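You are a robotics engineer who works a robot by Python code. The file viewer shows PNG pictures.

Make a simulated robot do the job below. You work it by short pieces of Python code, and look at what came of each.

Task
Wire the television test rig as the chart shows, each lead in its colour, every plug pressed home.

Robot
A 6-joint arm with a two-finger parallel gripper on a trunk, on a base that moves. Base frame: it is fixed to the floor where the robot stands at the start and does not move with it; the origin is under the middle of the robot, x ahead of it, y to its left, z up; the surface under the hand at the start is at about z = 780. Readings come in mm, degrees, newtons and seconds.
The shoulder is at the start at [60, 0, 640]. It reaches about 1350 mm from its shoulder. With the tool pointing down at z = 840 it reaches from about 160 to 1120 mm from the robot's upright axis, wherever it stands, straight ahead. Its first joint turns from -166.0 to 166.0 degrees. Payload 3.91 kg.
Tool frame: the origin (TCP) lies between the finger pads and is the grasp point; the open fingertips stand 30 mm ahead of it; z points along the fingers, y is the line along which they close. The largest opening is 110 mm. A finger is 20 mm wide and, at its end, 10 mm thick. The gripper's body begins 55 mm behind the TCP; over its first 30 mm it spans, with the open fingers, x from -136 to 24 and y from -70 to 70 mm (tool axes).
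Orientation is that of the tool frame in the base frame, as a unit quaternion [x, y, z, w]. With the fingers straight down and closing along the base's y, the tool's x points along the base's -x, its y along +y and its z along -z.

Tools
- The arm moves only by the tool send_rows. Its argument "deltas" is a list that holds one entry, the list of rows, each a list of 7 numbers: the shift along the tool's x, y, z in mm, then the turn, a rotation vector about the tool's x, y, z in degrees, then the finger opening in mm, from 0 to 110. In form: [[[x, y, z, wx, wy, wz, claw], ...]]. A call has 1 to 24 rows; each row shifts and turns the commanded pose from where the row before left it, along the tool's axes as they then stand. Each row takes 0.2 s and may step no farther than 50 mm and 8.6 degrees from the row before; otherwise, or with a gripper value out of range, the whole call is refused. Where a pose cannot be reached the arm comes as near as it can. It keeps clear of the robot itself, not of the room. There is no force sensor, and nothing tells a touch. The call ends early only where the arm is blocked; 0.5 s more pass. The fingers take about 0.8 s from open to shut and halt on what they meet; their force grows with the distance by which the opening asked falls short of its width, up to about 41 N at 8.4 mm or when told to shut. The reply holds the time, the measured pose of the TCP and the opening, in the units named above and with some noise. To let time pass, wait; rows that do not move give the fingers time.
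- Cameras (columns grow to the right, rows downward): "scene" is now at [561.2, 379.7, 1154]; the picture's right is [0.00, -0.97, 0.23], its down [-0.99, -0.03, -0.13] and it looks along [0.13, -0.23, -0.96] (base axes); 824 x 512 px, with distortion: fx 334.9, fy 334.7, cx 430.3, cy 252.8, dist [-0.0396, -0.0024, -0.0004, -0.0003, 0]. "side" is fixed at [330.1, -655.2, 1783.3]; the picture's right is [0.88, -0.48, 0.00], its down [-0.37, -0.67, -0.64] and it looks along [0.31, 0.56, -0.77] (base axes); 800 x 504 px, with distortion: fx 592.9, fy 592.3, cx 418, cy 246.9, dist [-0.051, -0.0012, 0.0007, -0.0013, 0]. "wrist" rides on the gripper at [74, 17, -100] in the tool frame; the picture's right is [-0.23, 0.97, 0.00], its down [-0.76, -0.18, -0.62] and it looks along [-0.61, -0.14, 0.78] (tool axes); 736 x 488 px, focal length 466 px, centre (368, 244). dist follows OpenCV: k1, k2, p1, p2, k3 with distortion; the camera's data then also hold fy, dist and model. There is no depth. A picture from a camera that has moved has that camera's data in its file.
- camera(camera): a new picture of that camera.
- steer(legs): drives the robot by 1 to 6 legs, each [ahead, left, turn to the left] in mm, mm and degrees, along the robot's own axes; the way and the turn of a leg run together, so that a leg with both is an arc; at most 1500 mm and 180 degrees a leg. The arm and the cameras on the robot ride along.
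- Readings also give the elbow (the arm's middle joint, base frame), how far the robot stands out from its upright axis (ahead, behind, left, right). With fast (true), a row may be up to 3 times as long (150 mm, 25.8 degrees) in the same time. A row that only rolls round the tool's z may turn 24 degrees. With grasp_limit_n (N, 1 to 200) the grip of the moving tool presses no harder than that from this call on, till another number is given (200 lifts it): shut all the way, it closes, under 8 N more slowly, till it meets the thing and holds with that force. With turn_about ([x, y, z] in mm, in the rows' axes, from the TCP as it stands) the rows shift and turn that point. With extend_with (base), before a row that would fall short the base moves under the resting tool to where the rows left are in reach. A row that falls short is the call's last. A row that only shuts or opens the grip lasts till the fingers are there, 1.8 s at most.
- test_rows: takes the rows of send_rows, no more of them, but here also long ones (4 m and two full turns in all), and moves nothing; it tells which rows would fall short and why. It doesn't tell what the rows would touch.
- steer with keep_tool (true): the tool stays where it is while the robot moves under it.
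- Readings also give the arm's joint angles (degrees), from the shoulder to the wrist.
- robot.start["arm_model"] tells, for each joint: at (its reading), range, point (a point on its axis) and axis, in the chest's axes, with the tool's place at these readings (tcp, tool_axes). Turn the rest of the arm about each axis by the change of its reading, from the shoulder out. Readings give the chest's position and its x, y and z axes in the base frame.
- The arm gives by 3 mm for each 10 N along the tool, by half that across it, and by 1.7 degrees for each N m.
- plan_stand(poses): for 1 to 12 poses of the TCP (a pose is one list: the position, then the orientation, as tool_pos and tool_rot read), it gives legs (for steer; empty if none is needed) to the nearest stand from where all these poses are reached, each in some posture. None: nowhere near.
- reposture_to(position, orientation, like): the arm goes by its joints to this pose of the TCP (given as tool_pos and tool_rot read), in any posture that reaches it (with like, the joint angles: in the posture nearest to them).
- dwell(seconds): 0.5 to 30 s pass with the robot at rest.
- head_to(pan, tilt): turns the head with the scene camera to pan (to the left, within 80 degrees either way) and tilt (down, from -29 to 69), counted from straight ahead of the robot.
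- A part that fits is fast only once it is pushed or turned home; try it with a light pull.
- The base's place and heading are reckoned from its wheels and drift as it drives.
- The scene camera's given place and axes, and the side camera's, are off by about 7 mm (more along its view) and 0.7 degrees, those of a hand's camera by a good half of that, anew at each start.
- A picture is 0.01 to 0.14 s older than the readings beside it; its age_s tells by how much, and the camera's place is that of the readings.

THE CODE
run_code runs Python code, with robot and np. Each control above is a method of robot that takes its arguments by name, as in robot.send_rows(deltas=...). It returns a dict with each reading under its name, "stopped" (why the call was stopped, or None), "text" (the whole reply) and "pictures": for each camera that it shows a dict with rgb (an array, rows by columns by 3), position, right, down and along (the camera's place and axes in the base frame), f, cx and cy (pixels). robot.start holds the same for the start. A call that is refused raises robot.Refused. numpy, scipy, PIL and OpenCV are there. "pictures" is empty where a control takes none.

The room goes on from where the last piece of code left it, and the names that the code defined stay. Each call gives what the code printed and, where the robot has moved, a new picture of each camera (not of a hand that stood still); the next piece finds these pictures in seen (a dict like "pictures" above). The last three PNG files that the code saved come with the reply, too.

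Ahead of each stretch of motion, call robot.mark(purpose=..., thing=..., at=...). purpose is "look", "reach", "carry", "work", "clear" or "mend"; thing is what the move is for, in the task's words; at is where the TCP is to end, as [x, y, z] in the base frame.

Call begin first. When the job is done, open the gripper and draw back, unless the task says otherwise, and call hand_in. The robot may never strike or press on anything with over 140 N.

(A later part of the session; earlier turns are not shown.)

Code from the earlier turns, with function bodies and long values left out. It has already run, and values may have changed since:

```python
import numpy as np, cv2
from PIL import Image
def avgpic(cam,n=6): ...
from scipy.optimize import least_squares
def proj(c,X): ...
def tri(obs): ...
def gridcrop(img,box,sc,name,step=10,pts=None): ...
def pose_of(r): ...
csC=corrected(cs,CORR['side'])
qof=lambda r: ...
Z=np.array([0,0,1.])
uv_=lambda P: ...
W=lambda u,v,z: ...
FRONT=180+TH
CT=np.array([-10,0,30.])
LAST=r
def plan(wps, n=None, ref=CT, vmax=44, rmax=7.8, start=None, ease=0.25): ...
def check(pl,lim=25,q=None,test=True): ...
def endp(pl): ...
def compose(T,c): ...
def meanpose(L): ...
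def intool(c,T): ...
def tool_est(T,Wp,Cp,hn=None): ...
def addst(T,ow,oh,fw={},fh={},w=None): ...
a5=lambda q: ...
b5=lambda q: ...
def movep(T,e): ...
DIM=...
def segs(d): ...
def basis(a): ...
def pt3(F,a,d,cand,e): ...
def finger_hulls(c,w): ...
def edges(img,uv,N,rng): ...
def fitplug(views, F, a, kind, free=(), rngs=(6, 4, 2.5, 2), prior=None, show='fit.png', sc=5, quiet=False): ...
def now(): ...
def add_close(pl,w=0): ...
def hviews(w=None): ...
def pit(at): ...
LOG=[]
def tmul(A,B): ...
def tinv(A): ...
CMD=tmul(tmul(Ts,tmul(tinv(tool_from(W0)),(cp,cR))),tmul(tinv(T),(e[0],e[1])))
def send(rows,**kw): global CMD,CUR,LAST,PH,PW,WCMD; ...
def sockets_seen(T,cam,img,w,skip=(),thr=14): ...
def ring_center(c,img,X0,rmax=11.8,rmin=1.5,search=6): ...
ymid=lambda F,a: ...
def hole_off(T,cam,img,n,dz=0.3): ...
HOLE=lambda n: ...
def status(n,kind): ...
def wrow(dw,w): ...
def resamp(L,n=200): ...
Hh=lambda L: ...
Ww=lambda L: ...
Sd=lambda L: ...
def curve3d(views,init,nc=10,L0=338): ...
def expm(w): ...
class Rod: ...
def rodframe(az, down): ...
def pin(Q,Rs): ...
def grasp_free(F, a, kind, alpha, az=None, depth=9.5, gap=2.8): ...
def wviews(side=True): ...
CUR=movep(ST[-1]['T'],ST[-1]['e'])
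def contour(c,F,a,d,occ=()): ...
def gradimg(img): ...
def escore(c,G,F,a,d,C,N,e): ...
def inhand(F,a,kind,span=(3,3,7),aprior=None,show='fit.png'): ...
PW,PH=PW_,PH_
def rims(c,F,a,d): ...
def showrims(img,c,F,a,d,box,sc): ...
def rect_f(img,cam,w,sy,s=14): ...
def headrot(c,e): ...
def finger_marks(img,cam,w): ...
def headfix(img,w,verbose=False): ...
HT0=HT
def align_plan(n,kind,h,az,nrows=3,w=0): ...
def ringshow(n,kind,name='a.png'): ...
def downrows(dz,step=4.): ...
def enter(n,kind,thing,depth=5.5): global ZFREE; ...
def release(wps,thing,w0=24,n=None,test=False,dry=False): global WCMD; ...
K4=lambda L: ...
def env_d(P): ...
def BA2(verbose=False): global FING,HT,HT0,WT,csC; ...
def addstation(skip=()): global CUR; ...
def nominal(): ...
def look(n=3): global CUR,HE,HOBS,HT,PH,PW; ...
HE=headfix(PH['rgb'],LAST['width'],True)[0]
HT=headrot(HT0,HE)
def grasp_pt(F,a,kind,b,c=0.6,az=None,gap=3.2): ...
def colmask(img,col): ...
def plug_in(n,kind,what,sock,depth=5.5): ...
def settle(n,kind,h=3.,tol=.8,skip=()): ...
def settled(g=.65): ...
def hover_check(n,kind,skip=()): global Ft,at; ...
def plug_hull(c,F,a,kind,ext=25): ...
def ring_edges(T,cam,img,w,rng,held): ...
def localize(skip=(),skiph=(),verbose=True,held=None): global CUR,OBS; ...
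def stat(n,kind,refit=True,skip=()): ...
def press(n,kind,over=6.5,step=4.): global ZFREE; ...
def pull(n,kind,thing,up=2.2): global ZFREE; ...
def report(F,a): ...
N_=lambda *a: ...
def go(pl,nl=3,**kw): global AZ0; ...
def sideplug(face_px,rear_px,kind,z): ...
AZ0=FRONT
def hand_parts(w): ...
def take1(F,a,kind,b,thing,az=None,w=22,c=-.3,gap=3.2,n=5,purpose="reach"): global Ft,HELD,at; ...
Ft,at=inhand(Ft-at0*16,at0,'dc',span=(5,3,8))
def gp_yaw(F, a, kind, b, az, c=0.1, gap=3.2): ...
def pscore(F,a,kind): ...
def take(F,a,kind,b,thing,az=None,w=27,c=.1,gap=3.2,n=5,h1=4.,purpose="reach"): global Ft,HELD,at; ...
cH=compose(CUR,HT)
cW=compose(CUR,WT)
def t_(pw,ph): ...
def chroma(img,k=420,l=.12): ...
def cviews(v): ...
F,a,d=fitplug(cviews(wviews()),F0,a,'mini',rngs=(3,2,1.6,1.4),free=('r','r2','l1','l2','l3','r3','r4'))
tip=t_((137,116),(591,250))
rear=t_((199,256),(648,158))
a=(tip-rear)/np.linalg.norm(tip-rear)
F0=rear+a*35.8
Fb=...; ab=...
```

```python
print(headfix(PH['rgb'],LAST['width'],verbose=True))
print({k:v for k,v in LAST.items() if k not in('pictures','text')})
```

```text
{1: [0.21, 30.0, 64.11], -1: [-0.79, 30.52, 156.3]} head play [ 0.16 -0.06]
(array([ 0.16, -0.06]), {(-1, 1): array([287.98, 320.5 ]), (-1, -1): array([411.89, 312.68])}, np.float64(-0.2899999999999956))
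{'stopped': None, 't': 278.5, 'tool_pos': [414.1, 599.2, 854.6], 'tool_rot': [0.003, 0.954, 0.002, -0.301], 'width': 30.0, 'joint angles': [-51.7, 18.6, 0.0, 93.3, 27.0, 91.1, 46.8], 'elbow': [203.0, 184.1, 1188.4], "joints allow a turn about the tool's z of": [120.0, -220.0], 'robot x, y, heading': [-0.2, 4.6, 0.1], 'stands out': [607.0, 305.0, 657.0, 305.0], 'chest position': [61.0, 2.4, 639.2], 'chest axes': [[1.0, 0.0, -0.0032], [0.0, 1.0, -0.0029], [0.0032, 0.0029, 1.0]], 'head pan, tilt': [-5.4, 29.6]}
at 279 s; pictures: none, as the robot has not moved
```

```python
def headfix(img,w,verbose=False):
    best=[]
    for e0 in (HE[0],-1.6,-1.2,-.8,-.4,0,.4,.8,1.2,1.6):
        c0=headrot(HT0,[e0,HE[1]]); m=finger_marks(img,c0,w); zs=[m[s][1] for s in(1,-1)]; zt=np.mean(zs) if abs(zs[0]-zs[1])<.35 else min(zs,key=lambda z:abs(z-29.9))
        obs={(-1,s):proj(c0,[-FING[0],s*(w/2+m[s][0]),zt])[0] for s in(1,-1)}; dw=(m[1][0]+m[-1][0])/2
        o=least_squares(lambda e:np.concatenate([proj(headrot(HT0,e),[-FING[0],s*(w/2+dw),FING[2]])[0]-obs[(-1,s)] for s in(1,-1)]),[0.,0.],diff_step=None)
        best.append((o.x,obs,dw,e0))
        if verbose: print(e0,o.x.round(2),round(dw,2),np.round(zs,2))
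    good=[b for b in best if abs(b[2]-.95)<.6] or best
    b=max(good,key=lambda b:sum(abs(b[0][0]-g[0][0])<.1 for g in good)-abs(b[2]-.95)*2-abs(b[0][0]-b[3])*.5)
    return b[:3]
he,_,dw=headfix(PH['rgb'],LAST['width'],True); print(he,dw)
def look(n=3):
    global PW,PH,CUR,HT,HE,HOBS
    PW=avgpic('wrist',n); PH=avgpic('scene',n); CUR=tool_est(pose_of(LAST),PW,PH)
    LOG.append((qof(LAST),CMD,CUR,pose_of(LAST)))
    try:
        he,HOBS,dw=headfix(PH['rgb'],LAST['width'])
        if np.abs(he).max()>1.8 or abs(dw-.95)>.8: print('head fix doubtful',he,dw)
        else: HE=he
        if np.abs(HE).max()>.4: print('head play',HE)
    except Exception as ex: print(ex)
    HT=headrot(HT0,HE)
HE=he; HT=headrot(HT0,HE); cH=compose(CUR,HT)
print(tri([(cW,(362.6,100)),(cH,(376,244))]),tri([(cW,(382,222)),(cH,(361.5,158))]),HE)
tip=t_((362.6,100),(376,244)); rear=t_((382,222),(361.5,158)); a=(tip-rear)/np.linalg.norm(tip-rear); F0=rear+a*35.8
F,a,d=fitplug(wviews(),F0,a,'mini',rngs=(3,2,1.6,1.4),free=('r','r2','l1','l2','l3','r3','r4','lp')); report(F,a); Fg,ag,dg=F,a,d
tip=t_((137,116),(591,250)); rear=t_((199,256),(648,158)); a=(tip-rear)/np.linalg.norm(tip-rear); F0=rear+a*35.8
Fb,ab,db=fitplug(wviews(),F0,a,'jack',rngs=(3,2.5,2,1.6),free=('r','r2','l1','l2','l3','r3','r4','lp'),show='fit2.png'); report(Fb,ab)
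```

```text
0.2725995288865196 [ 0.16 -0.15] -0.33 [29.56 29.96]
-1.6 [-1.63 -0.17] 1.55 [31.4  30.04]
-1.2 [-1.6  -0.13] 1.57 [31.4  29.84]
-0.8 [-0.26 -0.11] 0.59 [29.24 29.76]
-0.4 [-0.2  -0.07] 0.55 [29.36 29.68]
0 [ 0.14 -0.17] -0.35 [29.48 30.04]
0.4 [ 0.18 -0.11] -0.31 [29.6  29.92]
0.8 [ 0.87 -0.14] 1.69 [29.96 29.8 ]
1.2 [ 1.76 -0.03] 1.07 [29.2  29.48]
1.6 [ 1.8  -0.03] 1.03 [29.36 29.36]
[ 1.8  -0.03] 1.0300000000000056
(array([367.9 , 593.25, 785.3 ]), [[-9.3, 0.6], [-9.6, -1.0]]) (array([417.  , 592.3 , 785.09]), [[-7.4, -0.0], [-11.6, -2.0]]) [ 1.8  -0.03]
fit F [381.05 593.4  783.26] axis [-1.    0.    0.08] n [107, 117] med res px 0.11 {'r': np.float64(6.13), 'r2': np.float64(5.95), 'l1': np.float64(21.01), 'l2': np.float64(21.6), 'l3': np.float64(30.26), 'r3': np.float64(4.53), 'r4': np.float64(2.14), 'lp': np.float64(14.9)}
plug uvz [497.09 500.21 783.26] heading 179.9 up 4.7
fit F [382.8  506.07 788.38] axis [-0.97 -0.22  0.  ] n [147, 144] med res px 0.16 {'r': np.float64(9.21), 'r2': np.float64(6.8), 'l1': np.float64(20.63), 'l2': np.float64(23.92), 'l3': np.float64(35.99), 'r3': np.float64(3.17), 'r4': np.float64(3.23), 'lp': np.float64(29.46)}
plug uvz [480.49 414.46 788.38] heading 192.8 up 0.2
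at 279 s; pictures: fit.png, fit2.png
```

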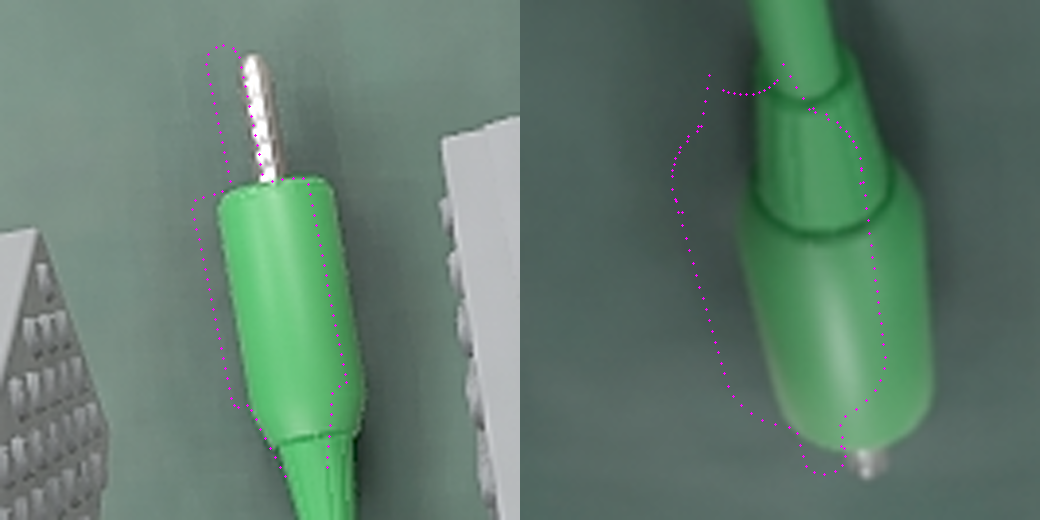

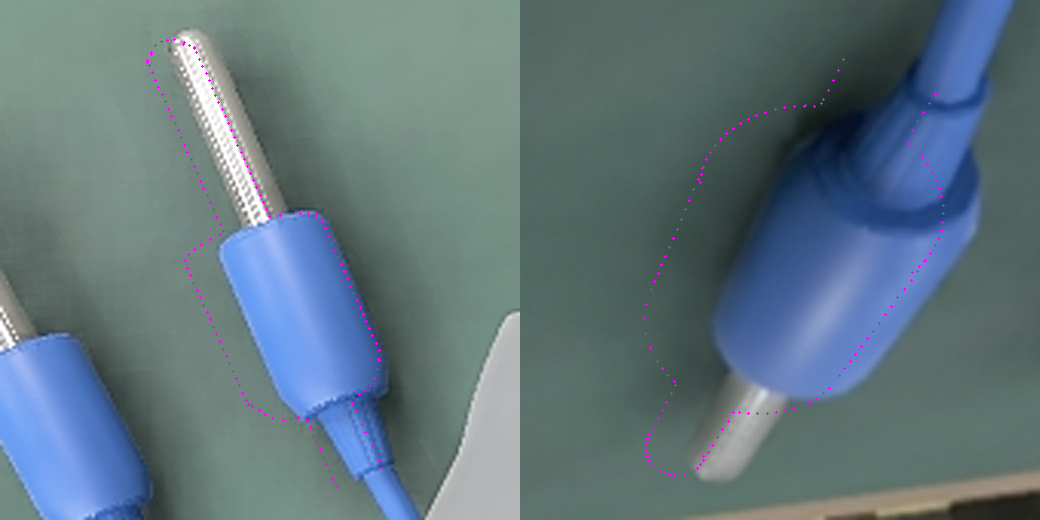

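```python
def headfix(img,w,verbose=False):
    best=[]
    for e0 in (-.6,-.3,0,.3,.6):
        c0=headrot(HT0,[e0,-.05]); m=finger_marks(img,c0,w); zs=[m[s][1] for s in(1,-1)]; zt=np.mean(zs) if abs(zs[0]-zs[1])<.35 else min(zs,key=lambda z:abs(z-29.9))
        obs={(-1,s):proj(c0,[-FING[0],s*(w/2+m[s][0]),zt])[0] for s in(1,-1)}; dw=(m[1][0]+m[-1][0])/2
        o=least_squares(lambda e:np.concatenate([proj(headrot(HT0,e),[-FING[0],s*(w/2+dw),FING[2]])[0]-obs[(-1,s)] for s in(1,-1)]),[0.,0.],diff_step=None)
        best.append((o.x,obs,dw,e0))
        if verbose: print(e0,o.x.round(2),round(dw,2),np.round(zs,2))
    good=[b for b in best if abs(b[2]-.95)<.7 and np.abs(b[0]).max()<.5] or best
    return max(good,key=lambda b:.3*sum(abs(b[0][0]-g[0][0])<.1 for g in good)-abs(b[2]-.95)*2)[:3]
def look(n=3):
    global PW,PH,CUR,HT,HE,HOBS
    PW=avgpic('wrist',n); PH=avgpic('scene',n); CUR=tool_est(pose_of(LAST),PW,PH)
    LOG.append((qof(LAST),CMD,CUR,pose_of(LAST)))
    try:
        he,HOBS,dw=headfix(PH['rgb'],LAST['width'])
        if np.abs(he).max()>.5 or abs(dw-.95)>.9: print('head fix doubtful',he,dw); HE=HE*.5
        else: HE=he
    except Exception as ex: print(ex)
    HT=headrot(HT0,HE)
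HE,_,dw=headfix(PH['rgb'],LAST['width'],True); HT=headrot(HT0,HE); cH=compose(CUR,HT)
print(tri([(cW,(362.6,100)),(cH,(376,244))]),tri([(cW,(382,222)),(cH,(361.5,158))]),HE)
tip=t_((362.6,100),(376,244)); rear=t_((382,222),(361.5,158)); a=(tip-rear)/np.linalg.norm(tip-rear); F0=rear+a*35.8
F,a,d=fitplug(wviews(),F0,a,'mini',rngs=(3,2,1.6,1.4),free=('r','r2','l1','l2','l3','r3','r4','lp')); report(F,a); Fg,ag,dg=F,a,d
tip=t_((137,116),(591,250)); rear=t_((199,256),(648,158)); a=(tip-rear)/np.linalg.norm(tip-rear); F0=rear+a*35.8
Fb,ab,db=fitplug(wviews(),F0,a,'jack',rngs=(3,2.5,2,1.6),free=('r','r2','l1','l2','l3','r3','r4','lp'),show='fit2.png'); report(Fb,ab)
```

```text
-0.6 [-0.24 -0.11] 0.61 [29.56 30.  ]
-0.3 [-0.19 -0.07] 0.59 [29.64 29.92]
0 [ 0.15 -0.06] -0.33 [29.76 30.28]
0.3 [ 0.18 -0.08] -0.29 [29.84 30.2 ]
0.6 [ 0.22 -0.11] -0.19 [29.92 30.08]
(array([368.91, 597.17, 786.8 ]), [[0.2, -0.0], [0.2, 0.0]]) (array([417.64, 595.71, 786.83]), [[0.7, 0.0], [1.1, 0.2]]) [-0.24 -0.11]
fit F [382.68 596.77 787.02] axis [-1.    0.04 -0.07] n [120, 142] med res px 0.39 {'r': np.float64(5.7), 'r2': np.float64(4.15), 'l1': np.float64(22.62), 'l2': np.float64(27.65), 'l3': np.float64(39.23), 'r3': np.float64(3.5), 'r4': np.float64(2.44), 'lp': np.float64(14.23)}
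plug uvz [499.4  503.17 787.02] heading 177.9 up -3.9
fit F [381.27 508.05 785.96] axis [-0.99 -0.15  0.06] n [139, 133] med res px 0.38 {'r': np.float64(7.52), 'r2': np.float64(5.39), 'l1': np.float64(18.35), 'l2': np.float64(23.25), 'l3': np.float64(36.02), 'r3': np.float64(3.59), 'r4': np.float64(2.59), 'lp': np.float64(28.3)}
plug uvz [479.4  416.71 785.96] heading 188.5 up 3.5
at 279 s; pictures: fit.png, fit2.png
```

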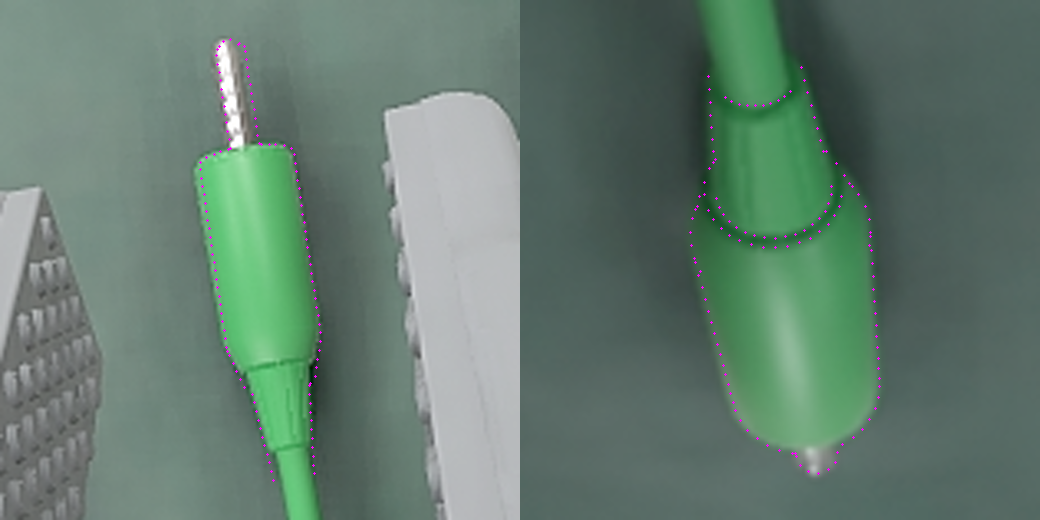

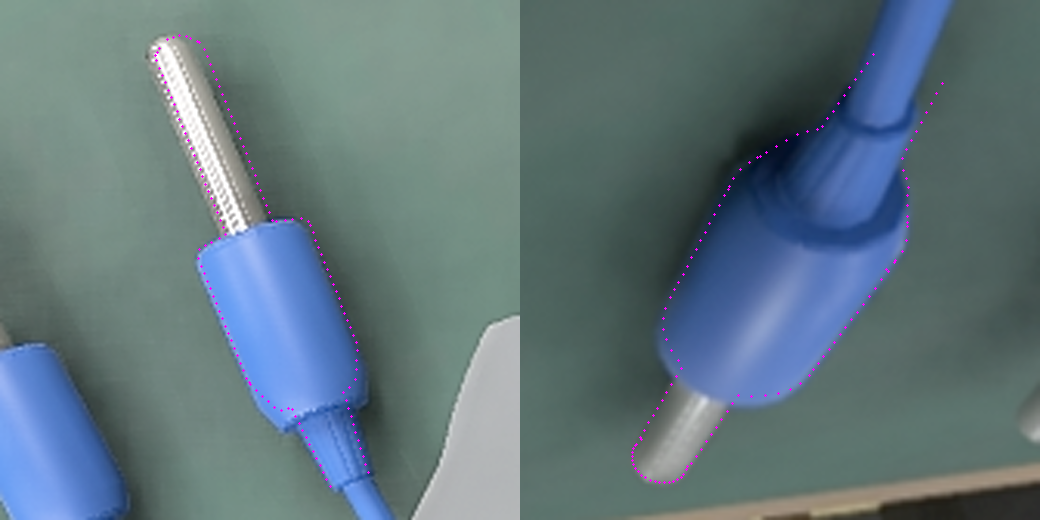

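```python
for e0 in (-.25,-.15,-.05,.05):
    HE=np.array([e0,-.09]); HT=headrot(HT0,HE); cH=compose(CUR,HT); out=[]
    for kind,pp in (('mini',(((362.6,100),(376,244)),((382,222),(361.5,158)))),('jack',(((137,116),(591,250)),((199,256),(648,158))))):
        tip=t_(*pp[0]); rear=t_(*pp[1]); a=(tip-rear)/np.linalg.norm(tip-rear); F0=rear+a*35.8
        F,a,d=fitplug(cviews(wviews()),F0,a,kind,rngs=(2.5,2,1.6,1.4),free=('r','r2','lp'),show=None)
        print(e0,kind,'score',round(sum(escore(c,gradimg(im),F,a,d,*contour(c,F,a,d,occ)) for c,im,occ in wviews()),3))
```

```text
fit F [382.92 596.56 786.79] axis [-1.    0.03 -0.01] n [109, 137] med res px 0.29 {'r': np.float64(5.8), 'r2': np.float64(4.52), 'lp': np.float64(14.07)}
-0.25 mini score 1.516
fit F [381.12 507.65 786.16] axis [-0.98 -0.2   0.03] n [138, 129] med res px 0.33 {'r': np.float64(7.46), 'r2': np.float64(5.02), 'lp': np.float64(28.91)}
-0.25 jack score 1.531
fit F [381.94 596.29 786.42] axis [-1.    0.02  0.  ] n [108, 129] med res px 0.28 {'r': np.float64(5.75), 'r2': np.float64(4.53), 'lp': np.float64(13.45)}
-0.15 mini score 1.549
fit F [381.39 508.02 786.77] axis [-0.98 -0.21  0.02] n [139, 125] med res px 0.31 {'r': np.float64(7.49), 'r2': np.float64(5.44), 'lp': np.float64(29.11)}
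-0.15 jack score 1.582
fit F [381.75 596.22 786.34] axis [-1.    0.02  0.  ] n [108, 127] med res px 0.18 {'r': np.float64(5.65), 'r2': np.float64(4.44), 'lp': np.float64(13.29)}
-0.05 mini score 1.564
fit F [381.67 508.23 787.25] axis [-0.98 -0.21  0.01] n [140, 123] med res px 0.21 {'r': np.float64(7.52), 'r2': np.float64(5.66), 'lp': np.float64(29.29)}
-0.05 jack score 1.611
fit F [381.72 596.21 786.23] axis [-1.    0.03  0.  ] n [108, 132] med res px 0.23 {'r': np.float64(5.66), 'r2': np.float64(4.55), 'lp': np.float64(13.36)}
0.05 mini score 1.556
fit F [382.12 508.44 787.7 ] axis [-0.98 -0.21  0.01] n [139, 123] med res px 0.15 {'r': np.float64(7.53), 'r2': np.float64(5.61), 'lp': np.float64(29.55)}
0.05 jack score 1.616
at 279 s; pictures: none, as the robot has not moved
```

```python
HE=np.array([0.,-.09]); HT=headrot(HT0,HE)
DIM['mini'].update(r=5.7,r2=4.5,lp=13.4); DIM['jack'].update(r=7.55,r2=5.7,lp=29.6)
F,a,_=fitplug(wviews(),N_(381.7,596.2,786.3),N_(-1,.025,0),'mini',rngs=(2,1.6)); report(F,a); a[2]=0; F[2]=786.2
take(F,a,'mini',35,"green lead's first plug",w=25,c=-.2)
```

```text
fit F [382.18 596.12 786.44] axis [-1.    0.03 -0.  ] n [109, 130] med res px 0.33 {}
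plug uvz [498.77 502.64 786.44] heading 178.3 up -0.1
rows 5 max step 10.5 0.4 qmin [-52.  19.  93.  27.  87.  46.] qmax [-52.  20.  96.  27.  91.  47.] dq [0. 0. 1. 0. 1. 0.] OK
  near: {('finger', 'table'): (np.float64(4.3), 4)}
t 280.6 pos [411.08 595.9  814.3 ] err [ 0.32  0.61 -0.31] vs cmd [1.44 1.08 1.35] rot err [-0.05  0.11  0.04] w 25.2 q [-51.8  19.3  96.7  27.5  86.9  46.1]
seen shift [ 0.19  0.39 -0.14] score 1.57 1.52
last step [-0.08 -0.34 -3.93]
w 9.6
grid [ 8.47  0.   39.19] 55.0 1.46 refined [ 8.51  0.11 39.09] 55.3 yaw 0.4
corner gap 4.0 depth 3.1
at 281 s; pictures: scene, wrist, side, fit2.png, fit.png
```

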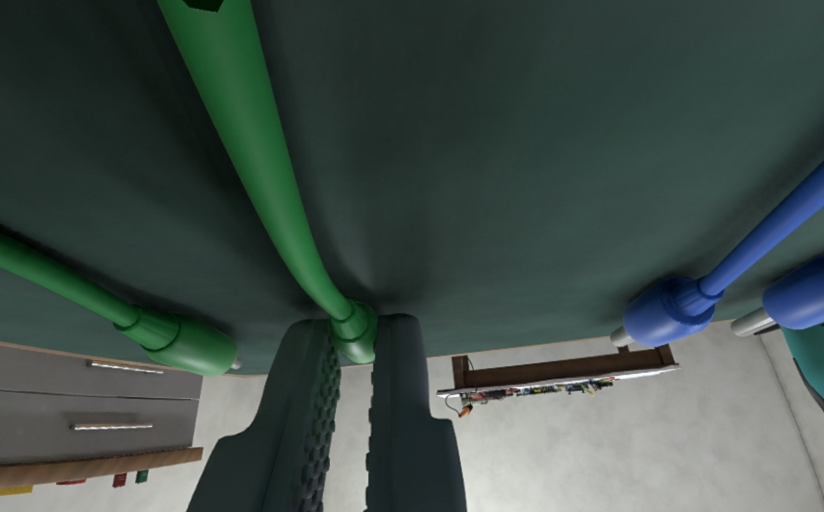

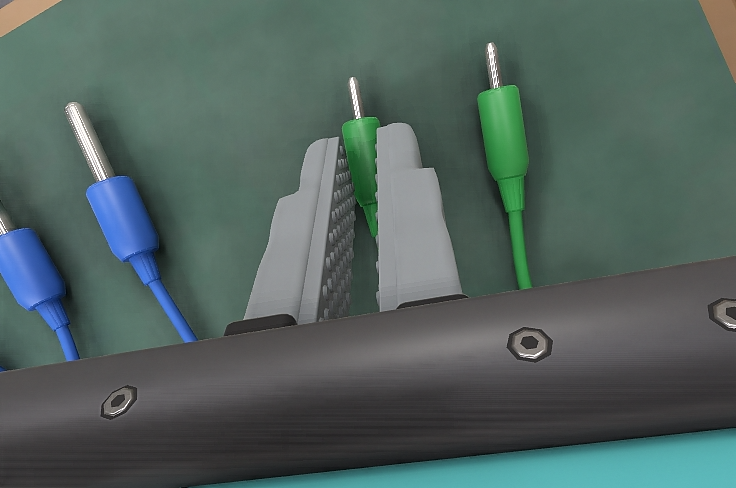

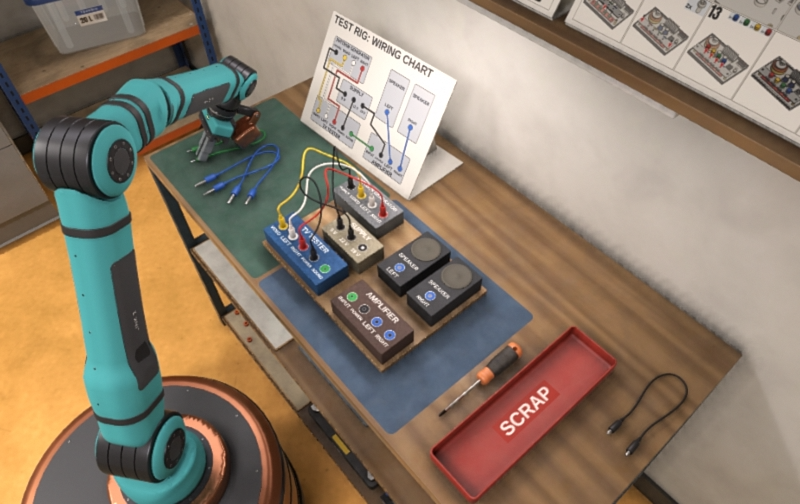

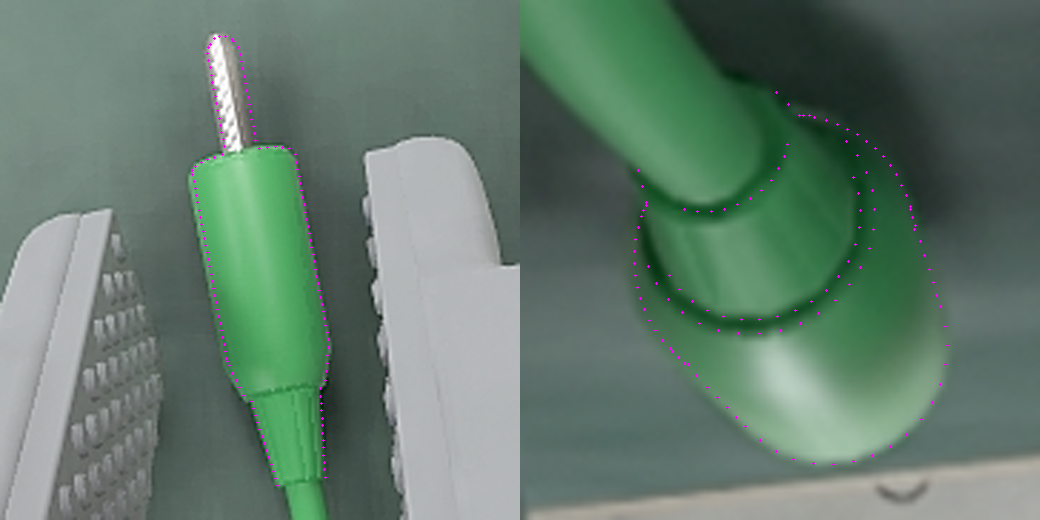

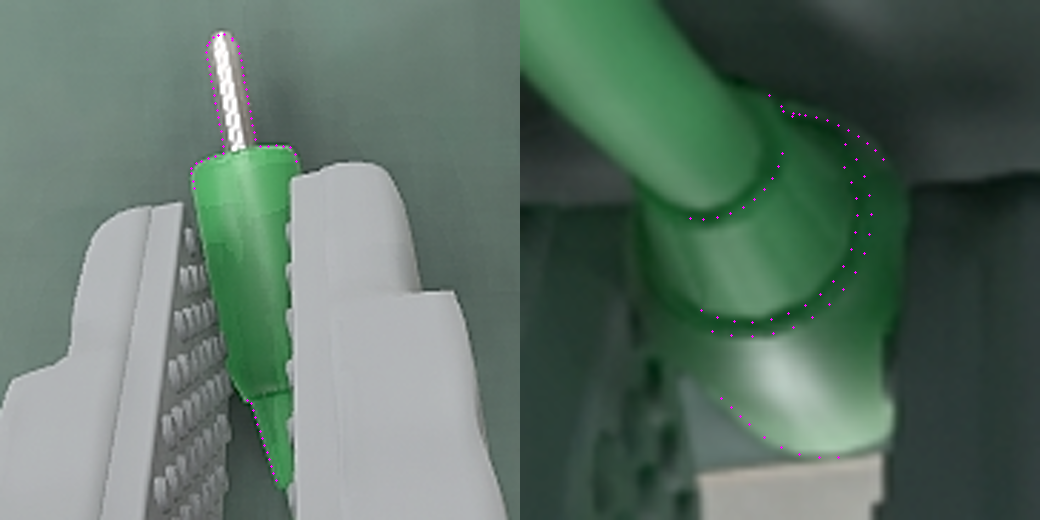

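```python
pt_=pit(at); print(uv_(CUR[0]+CUR[1]@CT),AZ0)
w1=[(W(499,503,830),179,31,0),(W(495,505,950),180,5,0),(W(475,490,1090),180,-22,0),(W(420,380,1150),182,-28,0),(W(395,200,1155),185,-25,0)]
pl=plan(w1,ref=Ft,n=22,start=nominal(),ease=.25); check(pl,test=False,lim=40)
e=pl['poses'][-1]
w2=[(W(395,-20,1155),190,-25,0),(W(450,-170,1150),FRONT,-38,0),(W(570,-230,1142),FRONT,-52,0),(W(672,-238,1134),FRONT,pt_,0)]
A0=AZ0; AZ0=185; pl2=plan(w2,ref=Ft,n=24,start=(e[0],e[1]),ease=.35); AZ0=A0; check(pl2,test=False,lim=40,q=pl['q'])
```

```text
[518.35 497.15 782.82] 178.34279852327086
rows 22 max step 40.9 7.3 qmin [-71. -23.  82. -26.  85.  46.] qmax [-52.  20.  99.  27.  89.  69.] dq [3. 4. 3. 7. 1. 3.] OK
  near: {('finger', 'table'): (np.float64(4.8), 0), ('head', 'table'): (np.float64(16.4), 0)}
rows 24 max step 38.4 4.9 qmin [-55. -31.  99. -19.  44. -45.] qmax [ 23. -12. 106.  35.  87.  48.] dq [ 9.  2.  1.  6.  6. 10.] OK
  near: {}
at 281 s; pictures: none, as the robot has not moved
```

```python
w1=[(W(499,503,830),179,31,0),(W(495,505,950),180,5,0),(W(472,492,1092),180,-25,0),(W(412,385,1150),182,-33,0),(W(378,215,1155),185,-33,0)]
pl=plan(w1,ref=Ft,n=22,start=nominal(),ease=.28); check(pl,test=False,lim=40)
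robot.mark(purpose="carry",thing="green lead, first plug to the TV tester's SOUND socket",at=endp(pl)); go(pl,1)
```

```text
rows 22 max step 42.8 7.6 qmin [-74. -25.  83. -31.  85.  46.] qmax [-52.  20. 102.  27.  89.  72.] dq [3. 4. 3. 7. 1. 3.] OK
  near: {('finger', 'table'): (np.float64(4.5), 0), ('head', 'table'): (np.float64(16.2), 0)}
t 286.5 pos [ 310.44  289.08 1192.85] err [0.07 0.88 0.44] vs cmd [-1.53  0.08  1.84] rot err [ 0.18 -0.18 -0.12] w 9.9 q [-63.9 -25.3 102.3 -28.   85.   57. ]
at 287 s; pictures: scene, wrist, side
```

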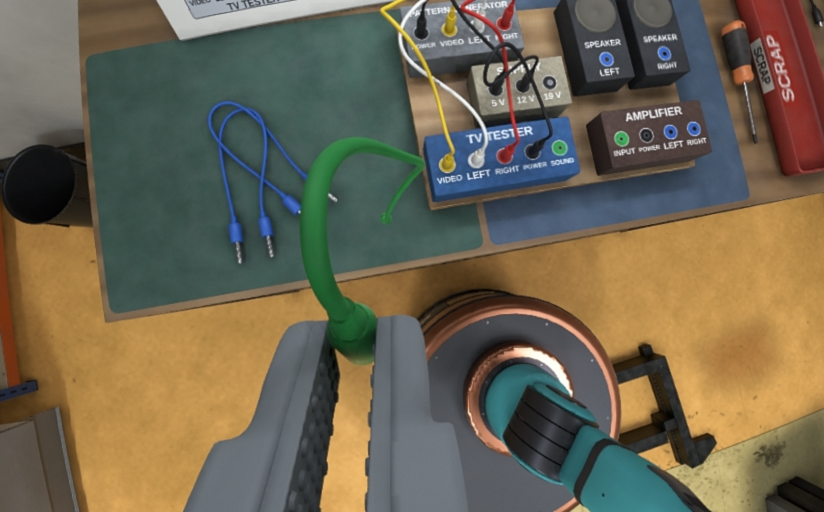

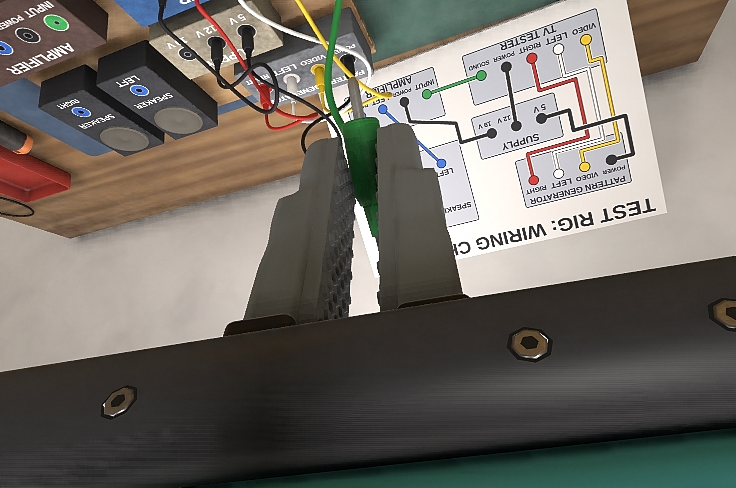

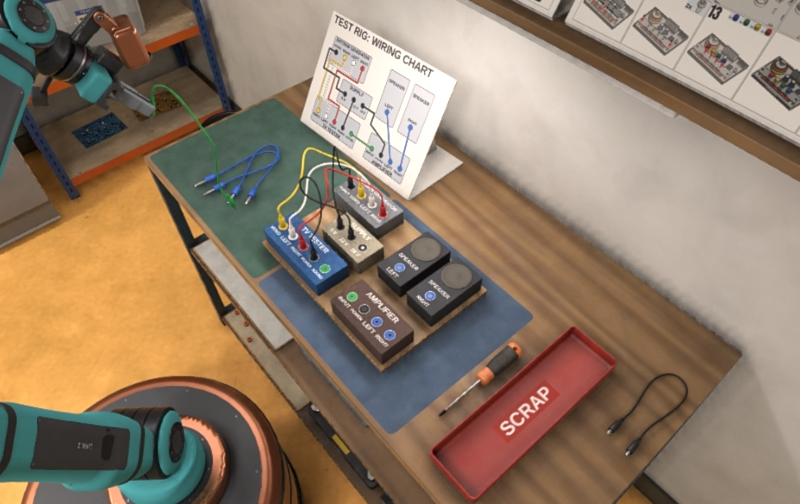

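```python
X,r_=tri([(csC,(233,207)),(compose(CUR,HT),(385,219))]); print(uv_(X),r_)
w2=[(W(378,-10,1155),190,-33,0),(W(440,-165,1152),FRONT,-42,0),(W(565,-230,1146),FRONT,-53,0),(W(670,-238,1136),FRONT,pt_,0)]
pl=plan(w2,ref=Ft,n=24,start=nominal(),ease=.38); check(pl,test=False,lim=40)
if X[2]>845:
    robot.mark(purpose="carry",thing="green lead, first plug to the TV tester's SOUND socket",at=endp(pl)); go(pl,1)
    PS=avgpic('side',1); gridcrop((255*(PS['rgb']/255.)**.8).astype(np.uint8),(370,200,500,330),8,'a.png')
```

```text
[462.99 211.36 866.93] [[0.2, -0.1], [0.0, 0.5]]
rows 24 max step 41.8 3.9 qmin [-63. -36. 101. -28.  44. -45.] qmax [ 24. -12. 108.  35.  85.  56.] dq [13.  3.  1.  7.  5. 13.] OK
  near: {}
t 293.4 pos [ 678.19  -97.65 1165.91] err [-0.18  0.27  0.66] vs cmd [-1.78 -0.53  2.06] rot err [ 0.15  0.04 -0.21] w 9.9 q [ 16.3 -11.9 101.1  33.9  44.3 -42.6]
at 295 s; pictures: scene, wrist, side, a.png
```

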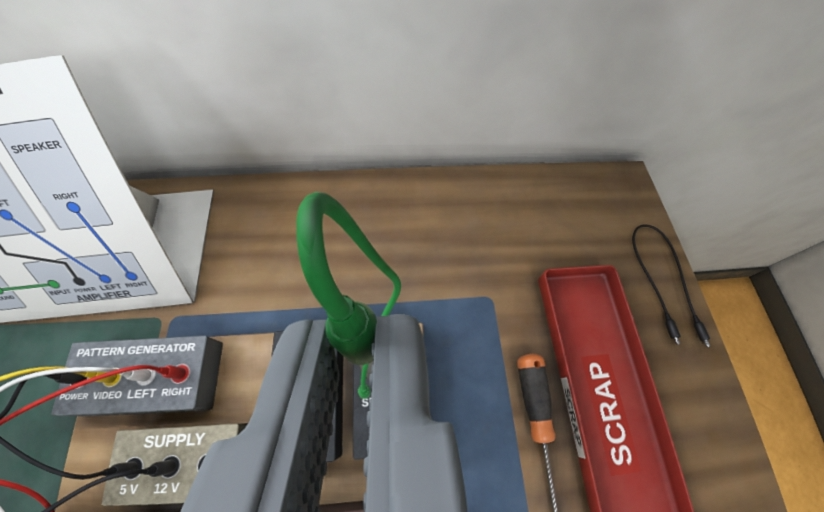

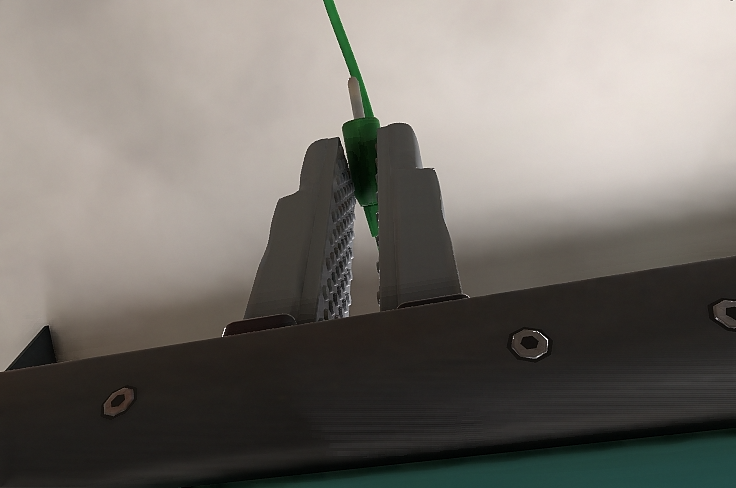

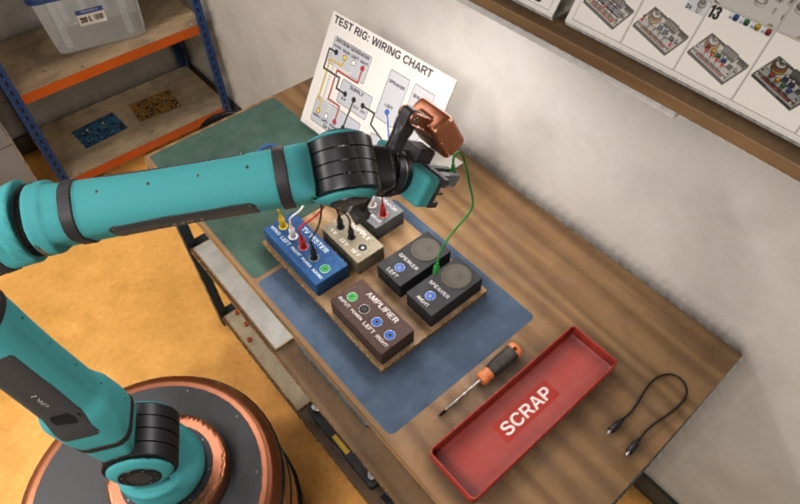

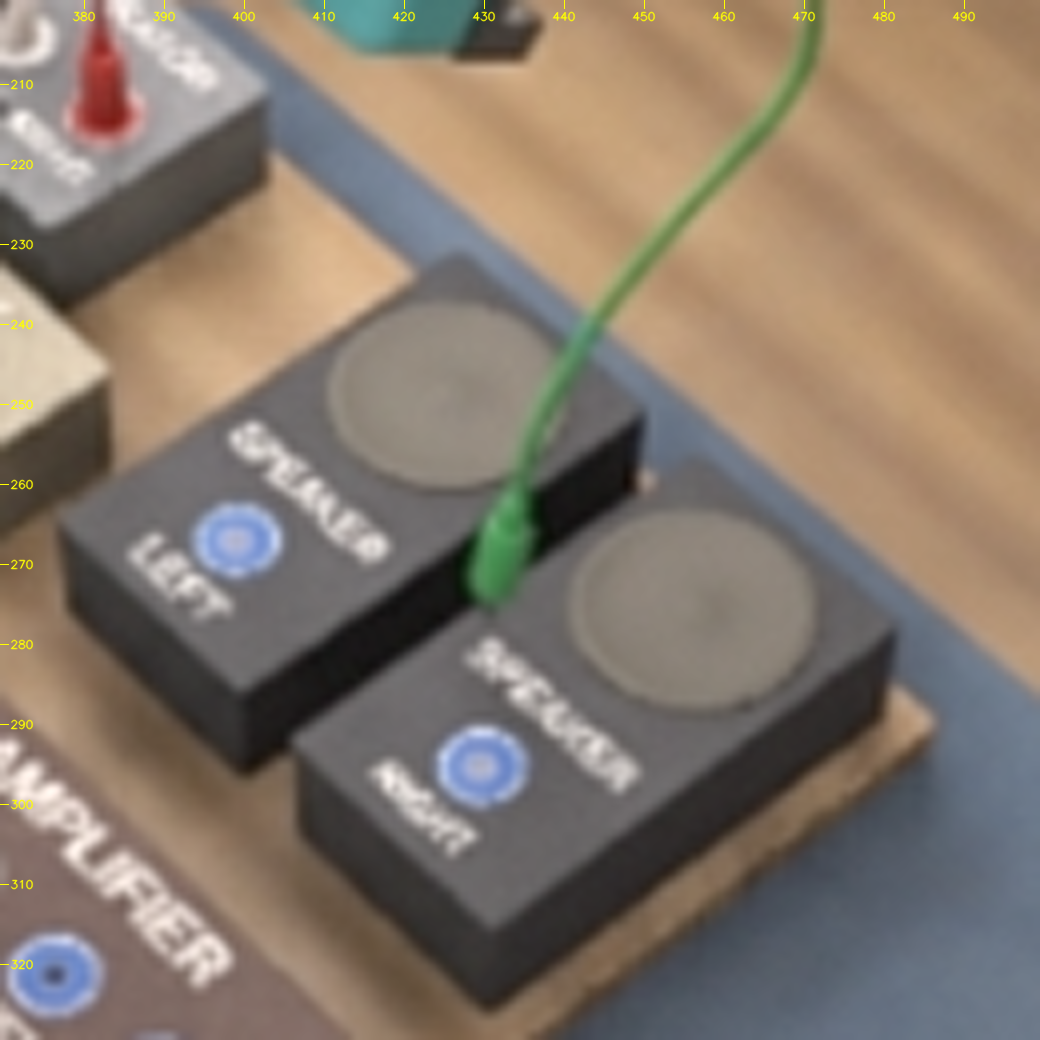

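```python
X,r_=tri([(csC,(435.5,272)),(compose(CUR,HT),(363,394))]); print(uv_(X),r_)
P1=robot.camera(camera='side')['pictures']['side']; P2=robot.camera(camera='scene')['pictures']['scene']
Image.fromarray(np.hstack([gridcrop(P1['rgb'],(400,240,480,320),6,None),gridcrop(P2['rgb'],(325,350,405,430),6,None)])).save('a.png')
```

```text
[ 672.79 -202.92  862.91] [[-0.4, -0.1], [0.6, -0.6]]
at 298 s; pictures: a.png
```

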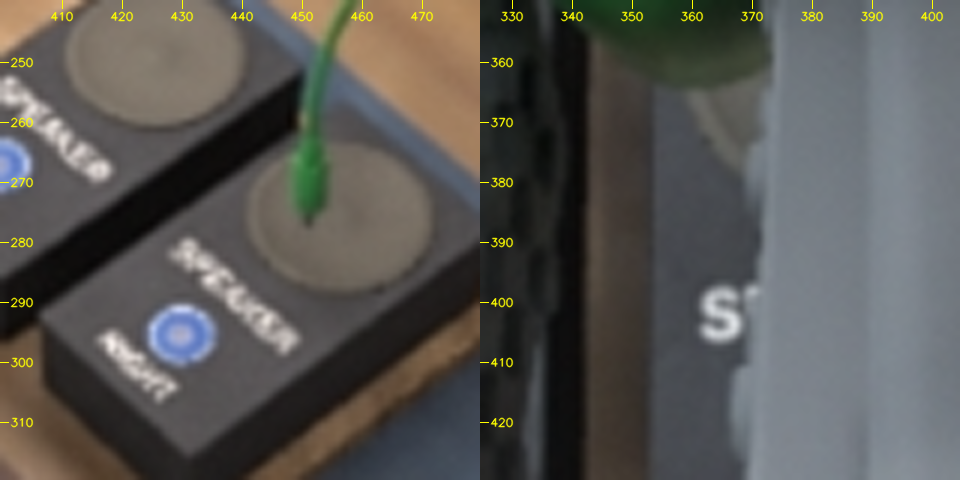

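```python
hov=HOLE('tvS')+Z*(DIM['mini']['lp']+6.5)
wps=[(W(682,-251,1121),FRONT,pt_,0),(W(680,-238,1094),FRONT,pt_,0),(W(660,-178,1066),FRONT,pt_,0),(W(620,-118,1020),FRONT,pt_,0),(W(570,-69,958),FRONT,pt_,0),(W(533,-39,897),FRONT,pt_,0),(hov,FRONT,pt_,0)]
pl=plan(wps,ref=Ft,n=24,start=nominal(),ease=.33); check(pl,test=False,lim=22)
robot.mark(purpose="carry",thing="green lead, first plug to the TV tester's SOUND socket",at=endp(pl)); go(pl)
hover_check('tvS','mini')
```

```text
rows 24 max step 25.9 0.0 qmin [ -8. -30. 101.  15.  11. -46.] qmax [ 17. -10. 143.  36.  44. -17.] dq [2. 2. 3. 2. 2. 3.] OK
  near: {('finger', 'plug_tvP'): (np.float64(20.4), 23)}
t 302.8 pos [493.93  72.26 885.56] err [0.5  0.75 0.85] vs cmd [-1.1  -0.05  2.25] rot err [ 0.12  0.1  -0.2 ] w 9.9 q [ -8.  -29.2 142.9  16.8  11.6 -18.7]
grid [ 8.57  0.11 39.01] 56.3 1.53 refined [ 8.6   0.18 39.02] 56.3 yaw 0.5
loc [ 0.09  0.76 -0.6  -0.09 -0.07 -0.03] pts [190, 404] med px 0.24 inl 0.96 bias [-0.01 -0.05] ['amI', 'amL', 'amP', 'pgL', 'pgP', 'pgR', 'pgV', 's12', 's19', 's5', 'spL', 'spR', 'tvL', 'tvP', 'tvR', 'tvS']
tip-hole uvz [0.55 1.46 6.71] face [ 0.78  1.33 20.11] lean deg [-1.    0.57]
at 303 s; pictures: scene, wrist, side, fit.png, a.png
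```

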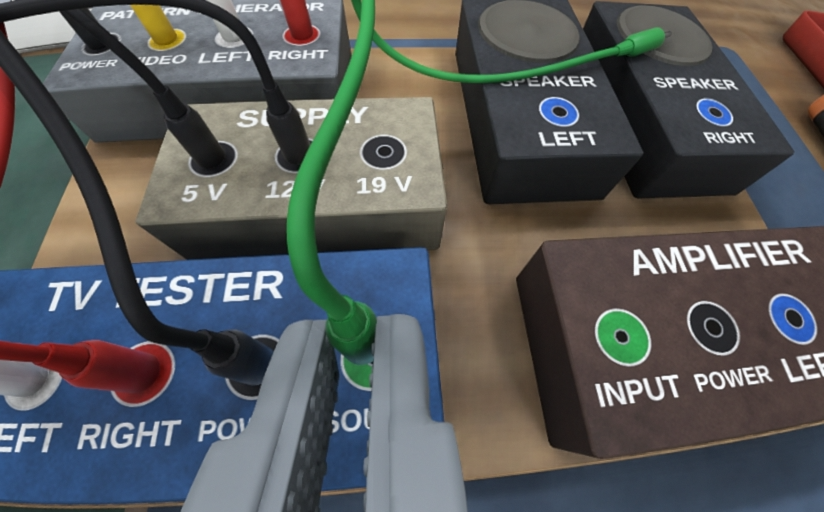

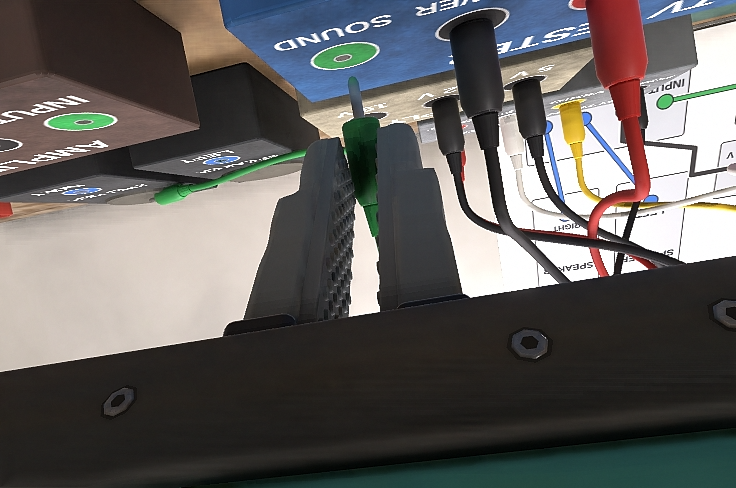

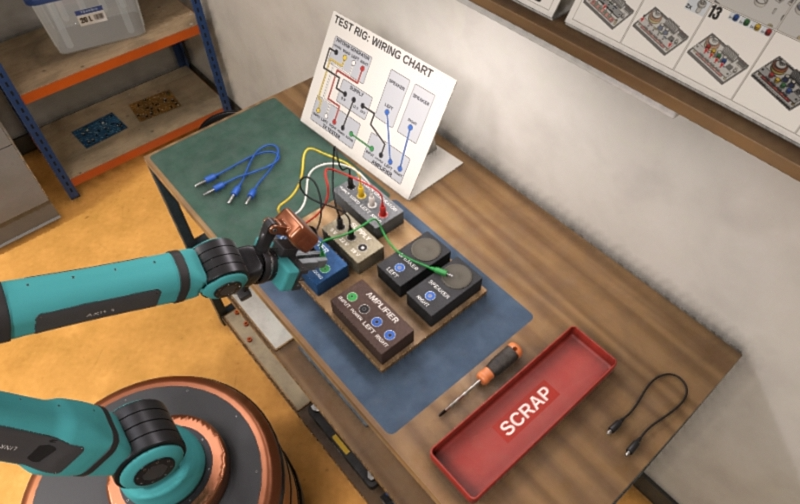

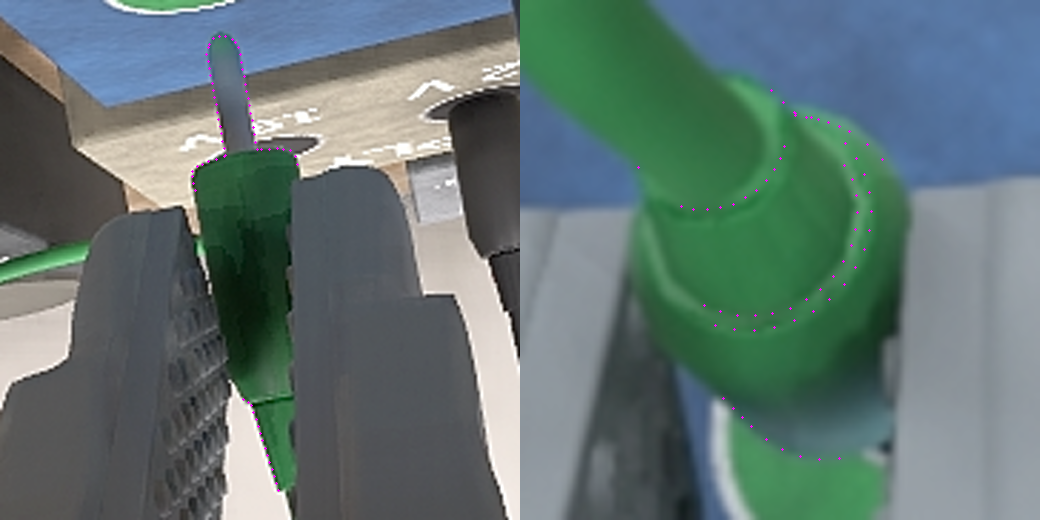

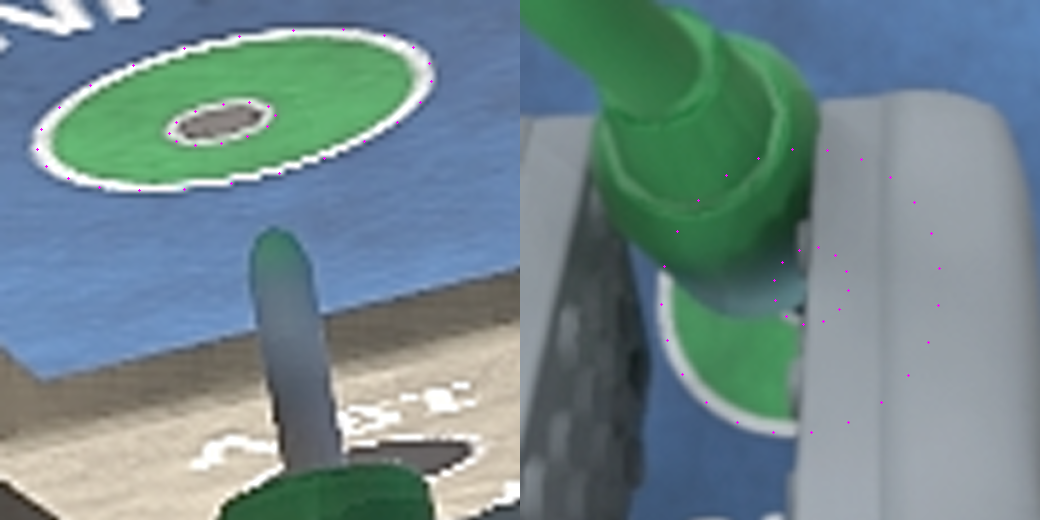

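```python
ok=plug_in('tvS','mini','green',"the TV tester's SOUND socket")
PS=avgpic('side',5); gridcrop((255*(PS['rgb']/255.)**.8).astype(np.uint8),(310,200,470,310),7,'b.png')
```

```text
tip-hole uvz [0.55 1.46 6.71] face [ 0.78  1.33 20.11] lean deg [-1.    0.57]
tip-hole uvz [0.48 1.16 2.68] face [ 0.71  1.02 16.07] lean deg [-0.99  0.57]
tip-hole uvz [0.48 1.16 2.68] face [ 0.71  1.02 16.07] lean deg [-0.99  0.57]
  grip shift [-0.  -0.  -0.1] turn -0.3
tip-hole uvz [-0.1  -0.07 -3.27] face [ 0.09 -0.21 10.12] lean deg [-0.8   0.59]
  give 2.2
  grip shift [-0.2 -0.1 -0.1] turn 0.3
tip-hole uvz [ -0.29   0.07 -13.38] face [-0.29 -0.03  0.02] lean deg [-0.01  0.44]
  give 6.5
  grip shift [-0.3 -0.2 -0.1] turn 0.5
tip-hole uvz [ -0.53   0.14 -13.34] face [-0.21  0.02  0.06] lean deg [-1.38  0.54]
  give -2.1
HOME
at 307 s; pictures: scene, wrist, side, a.png, b.png
```

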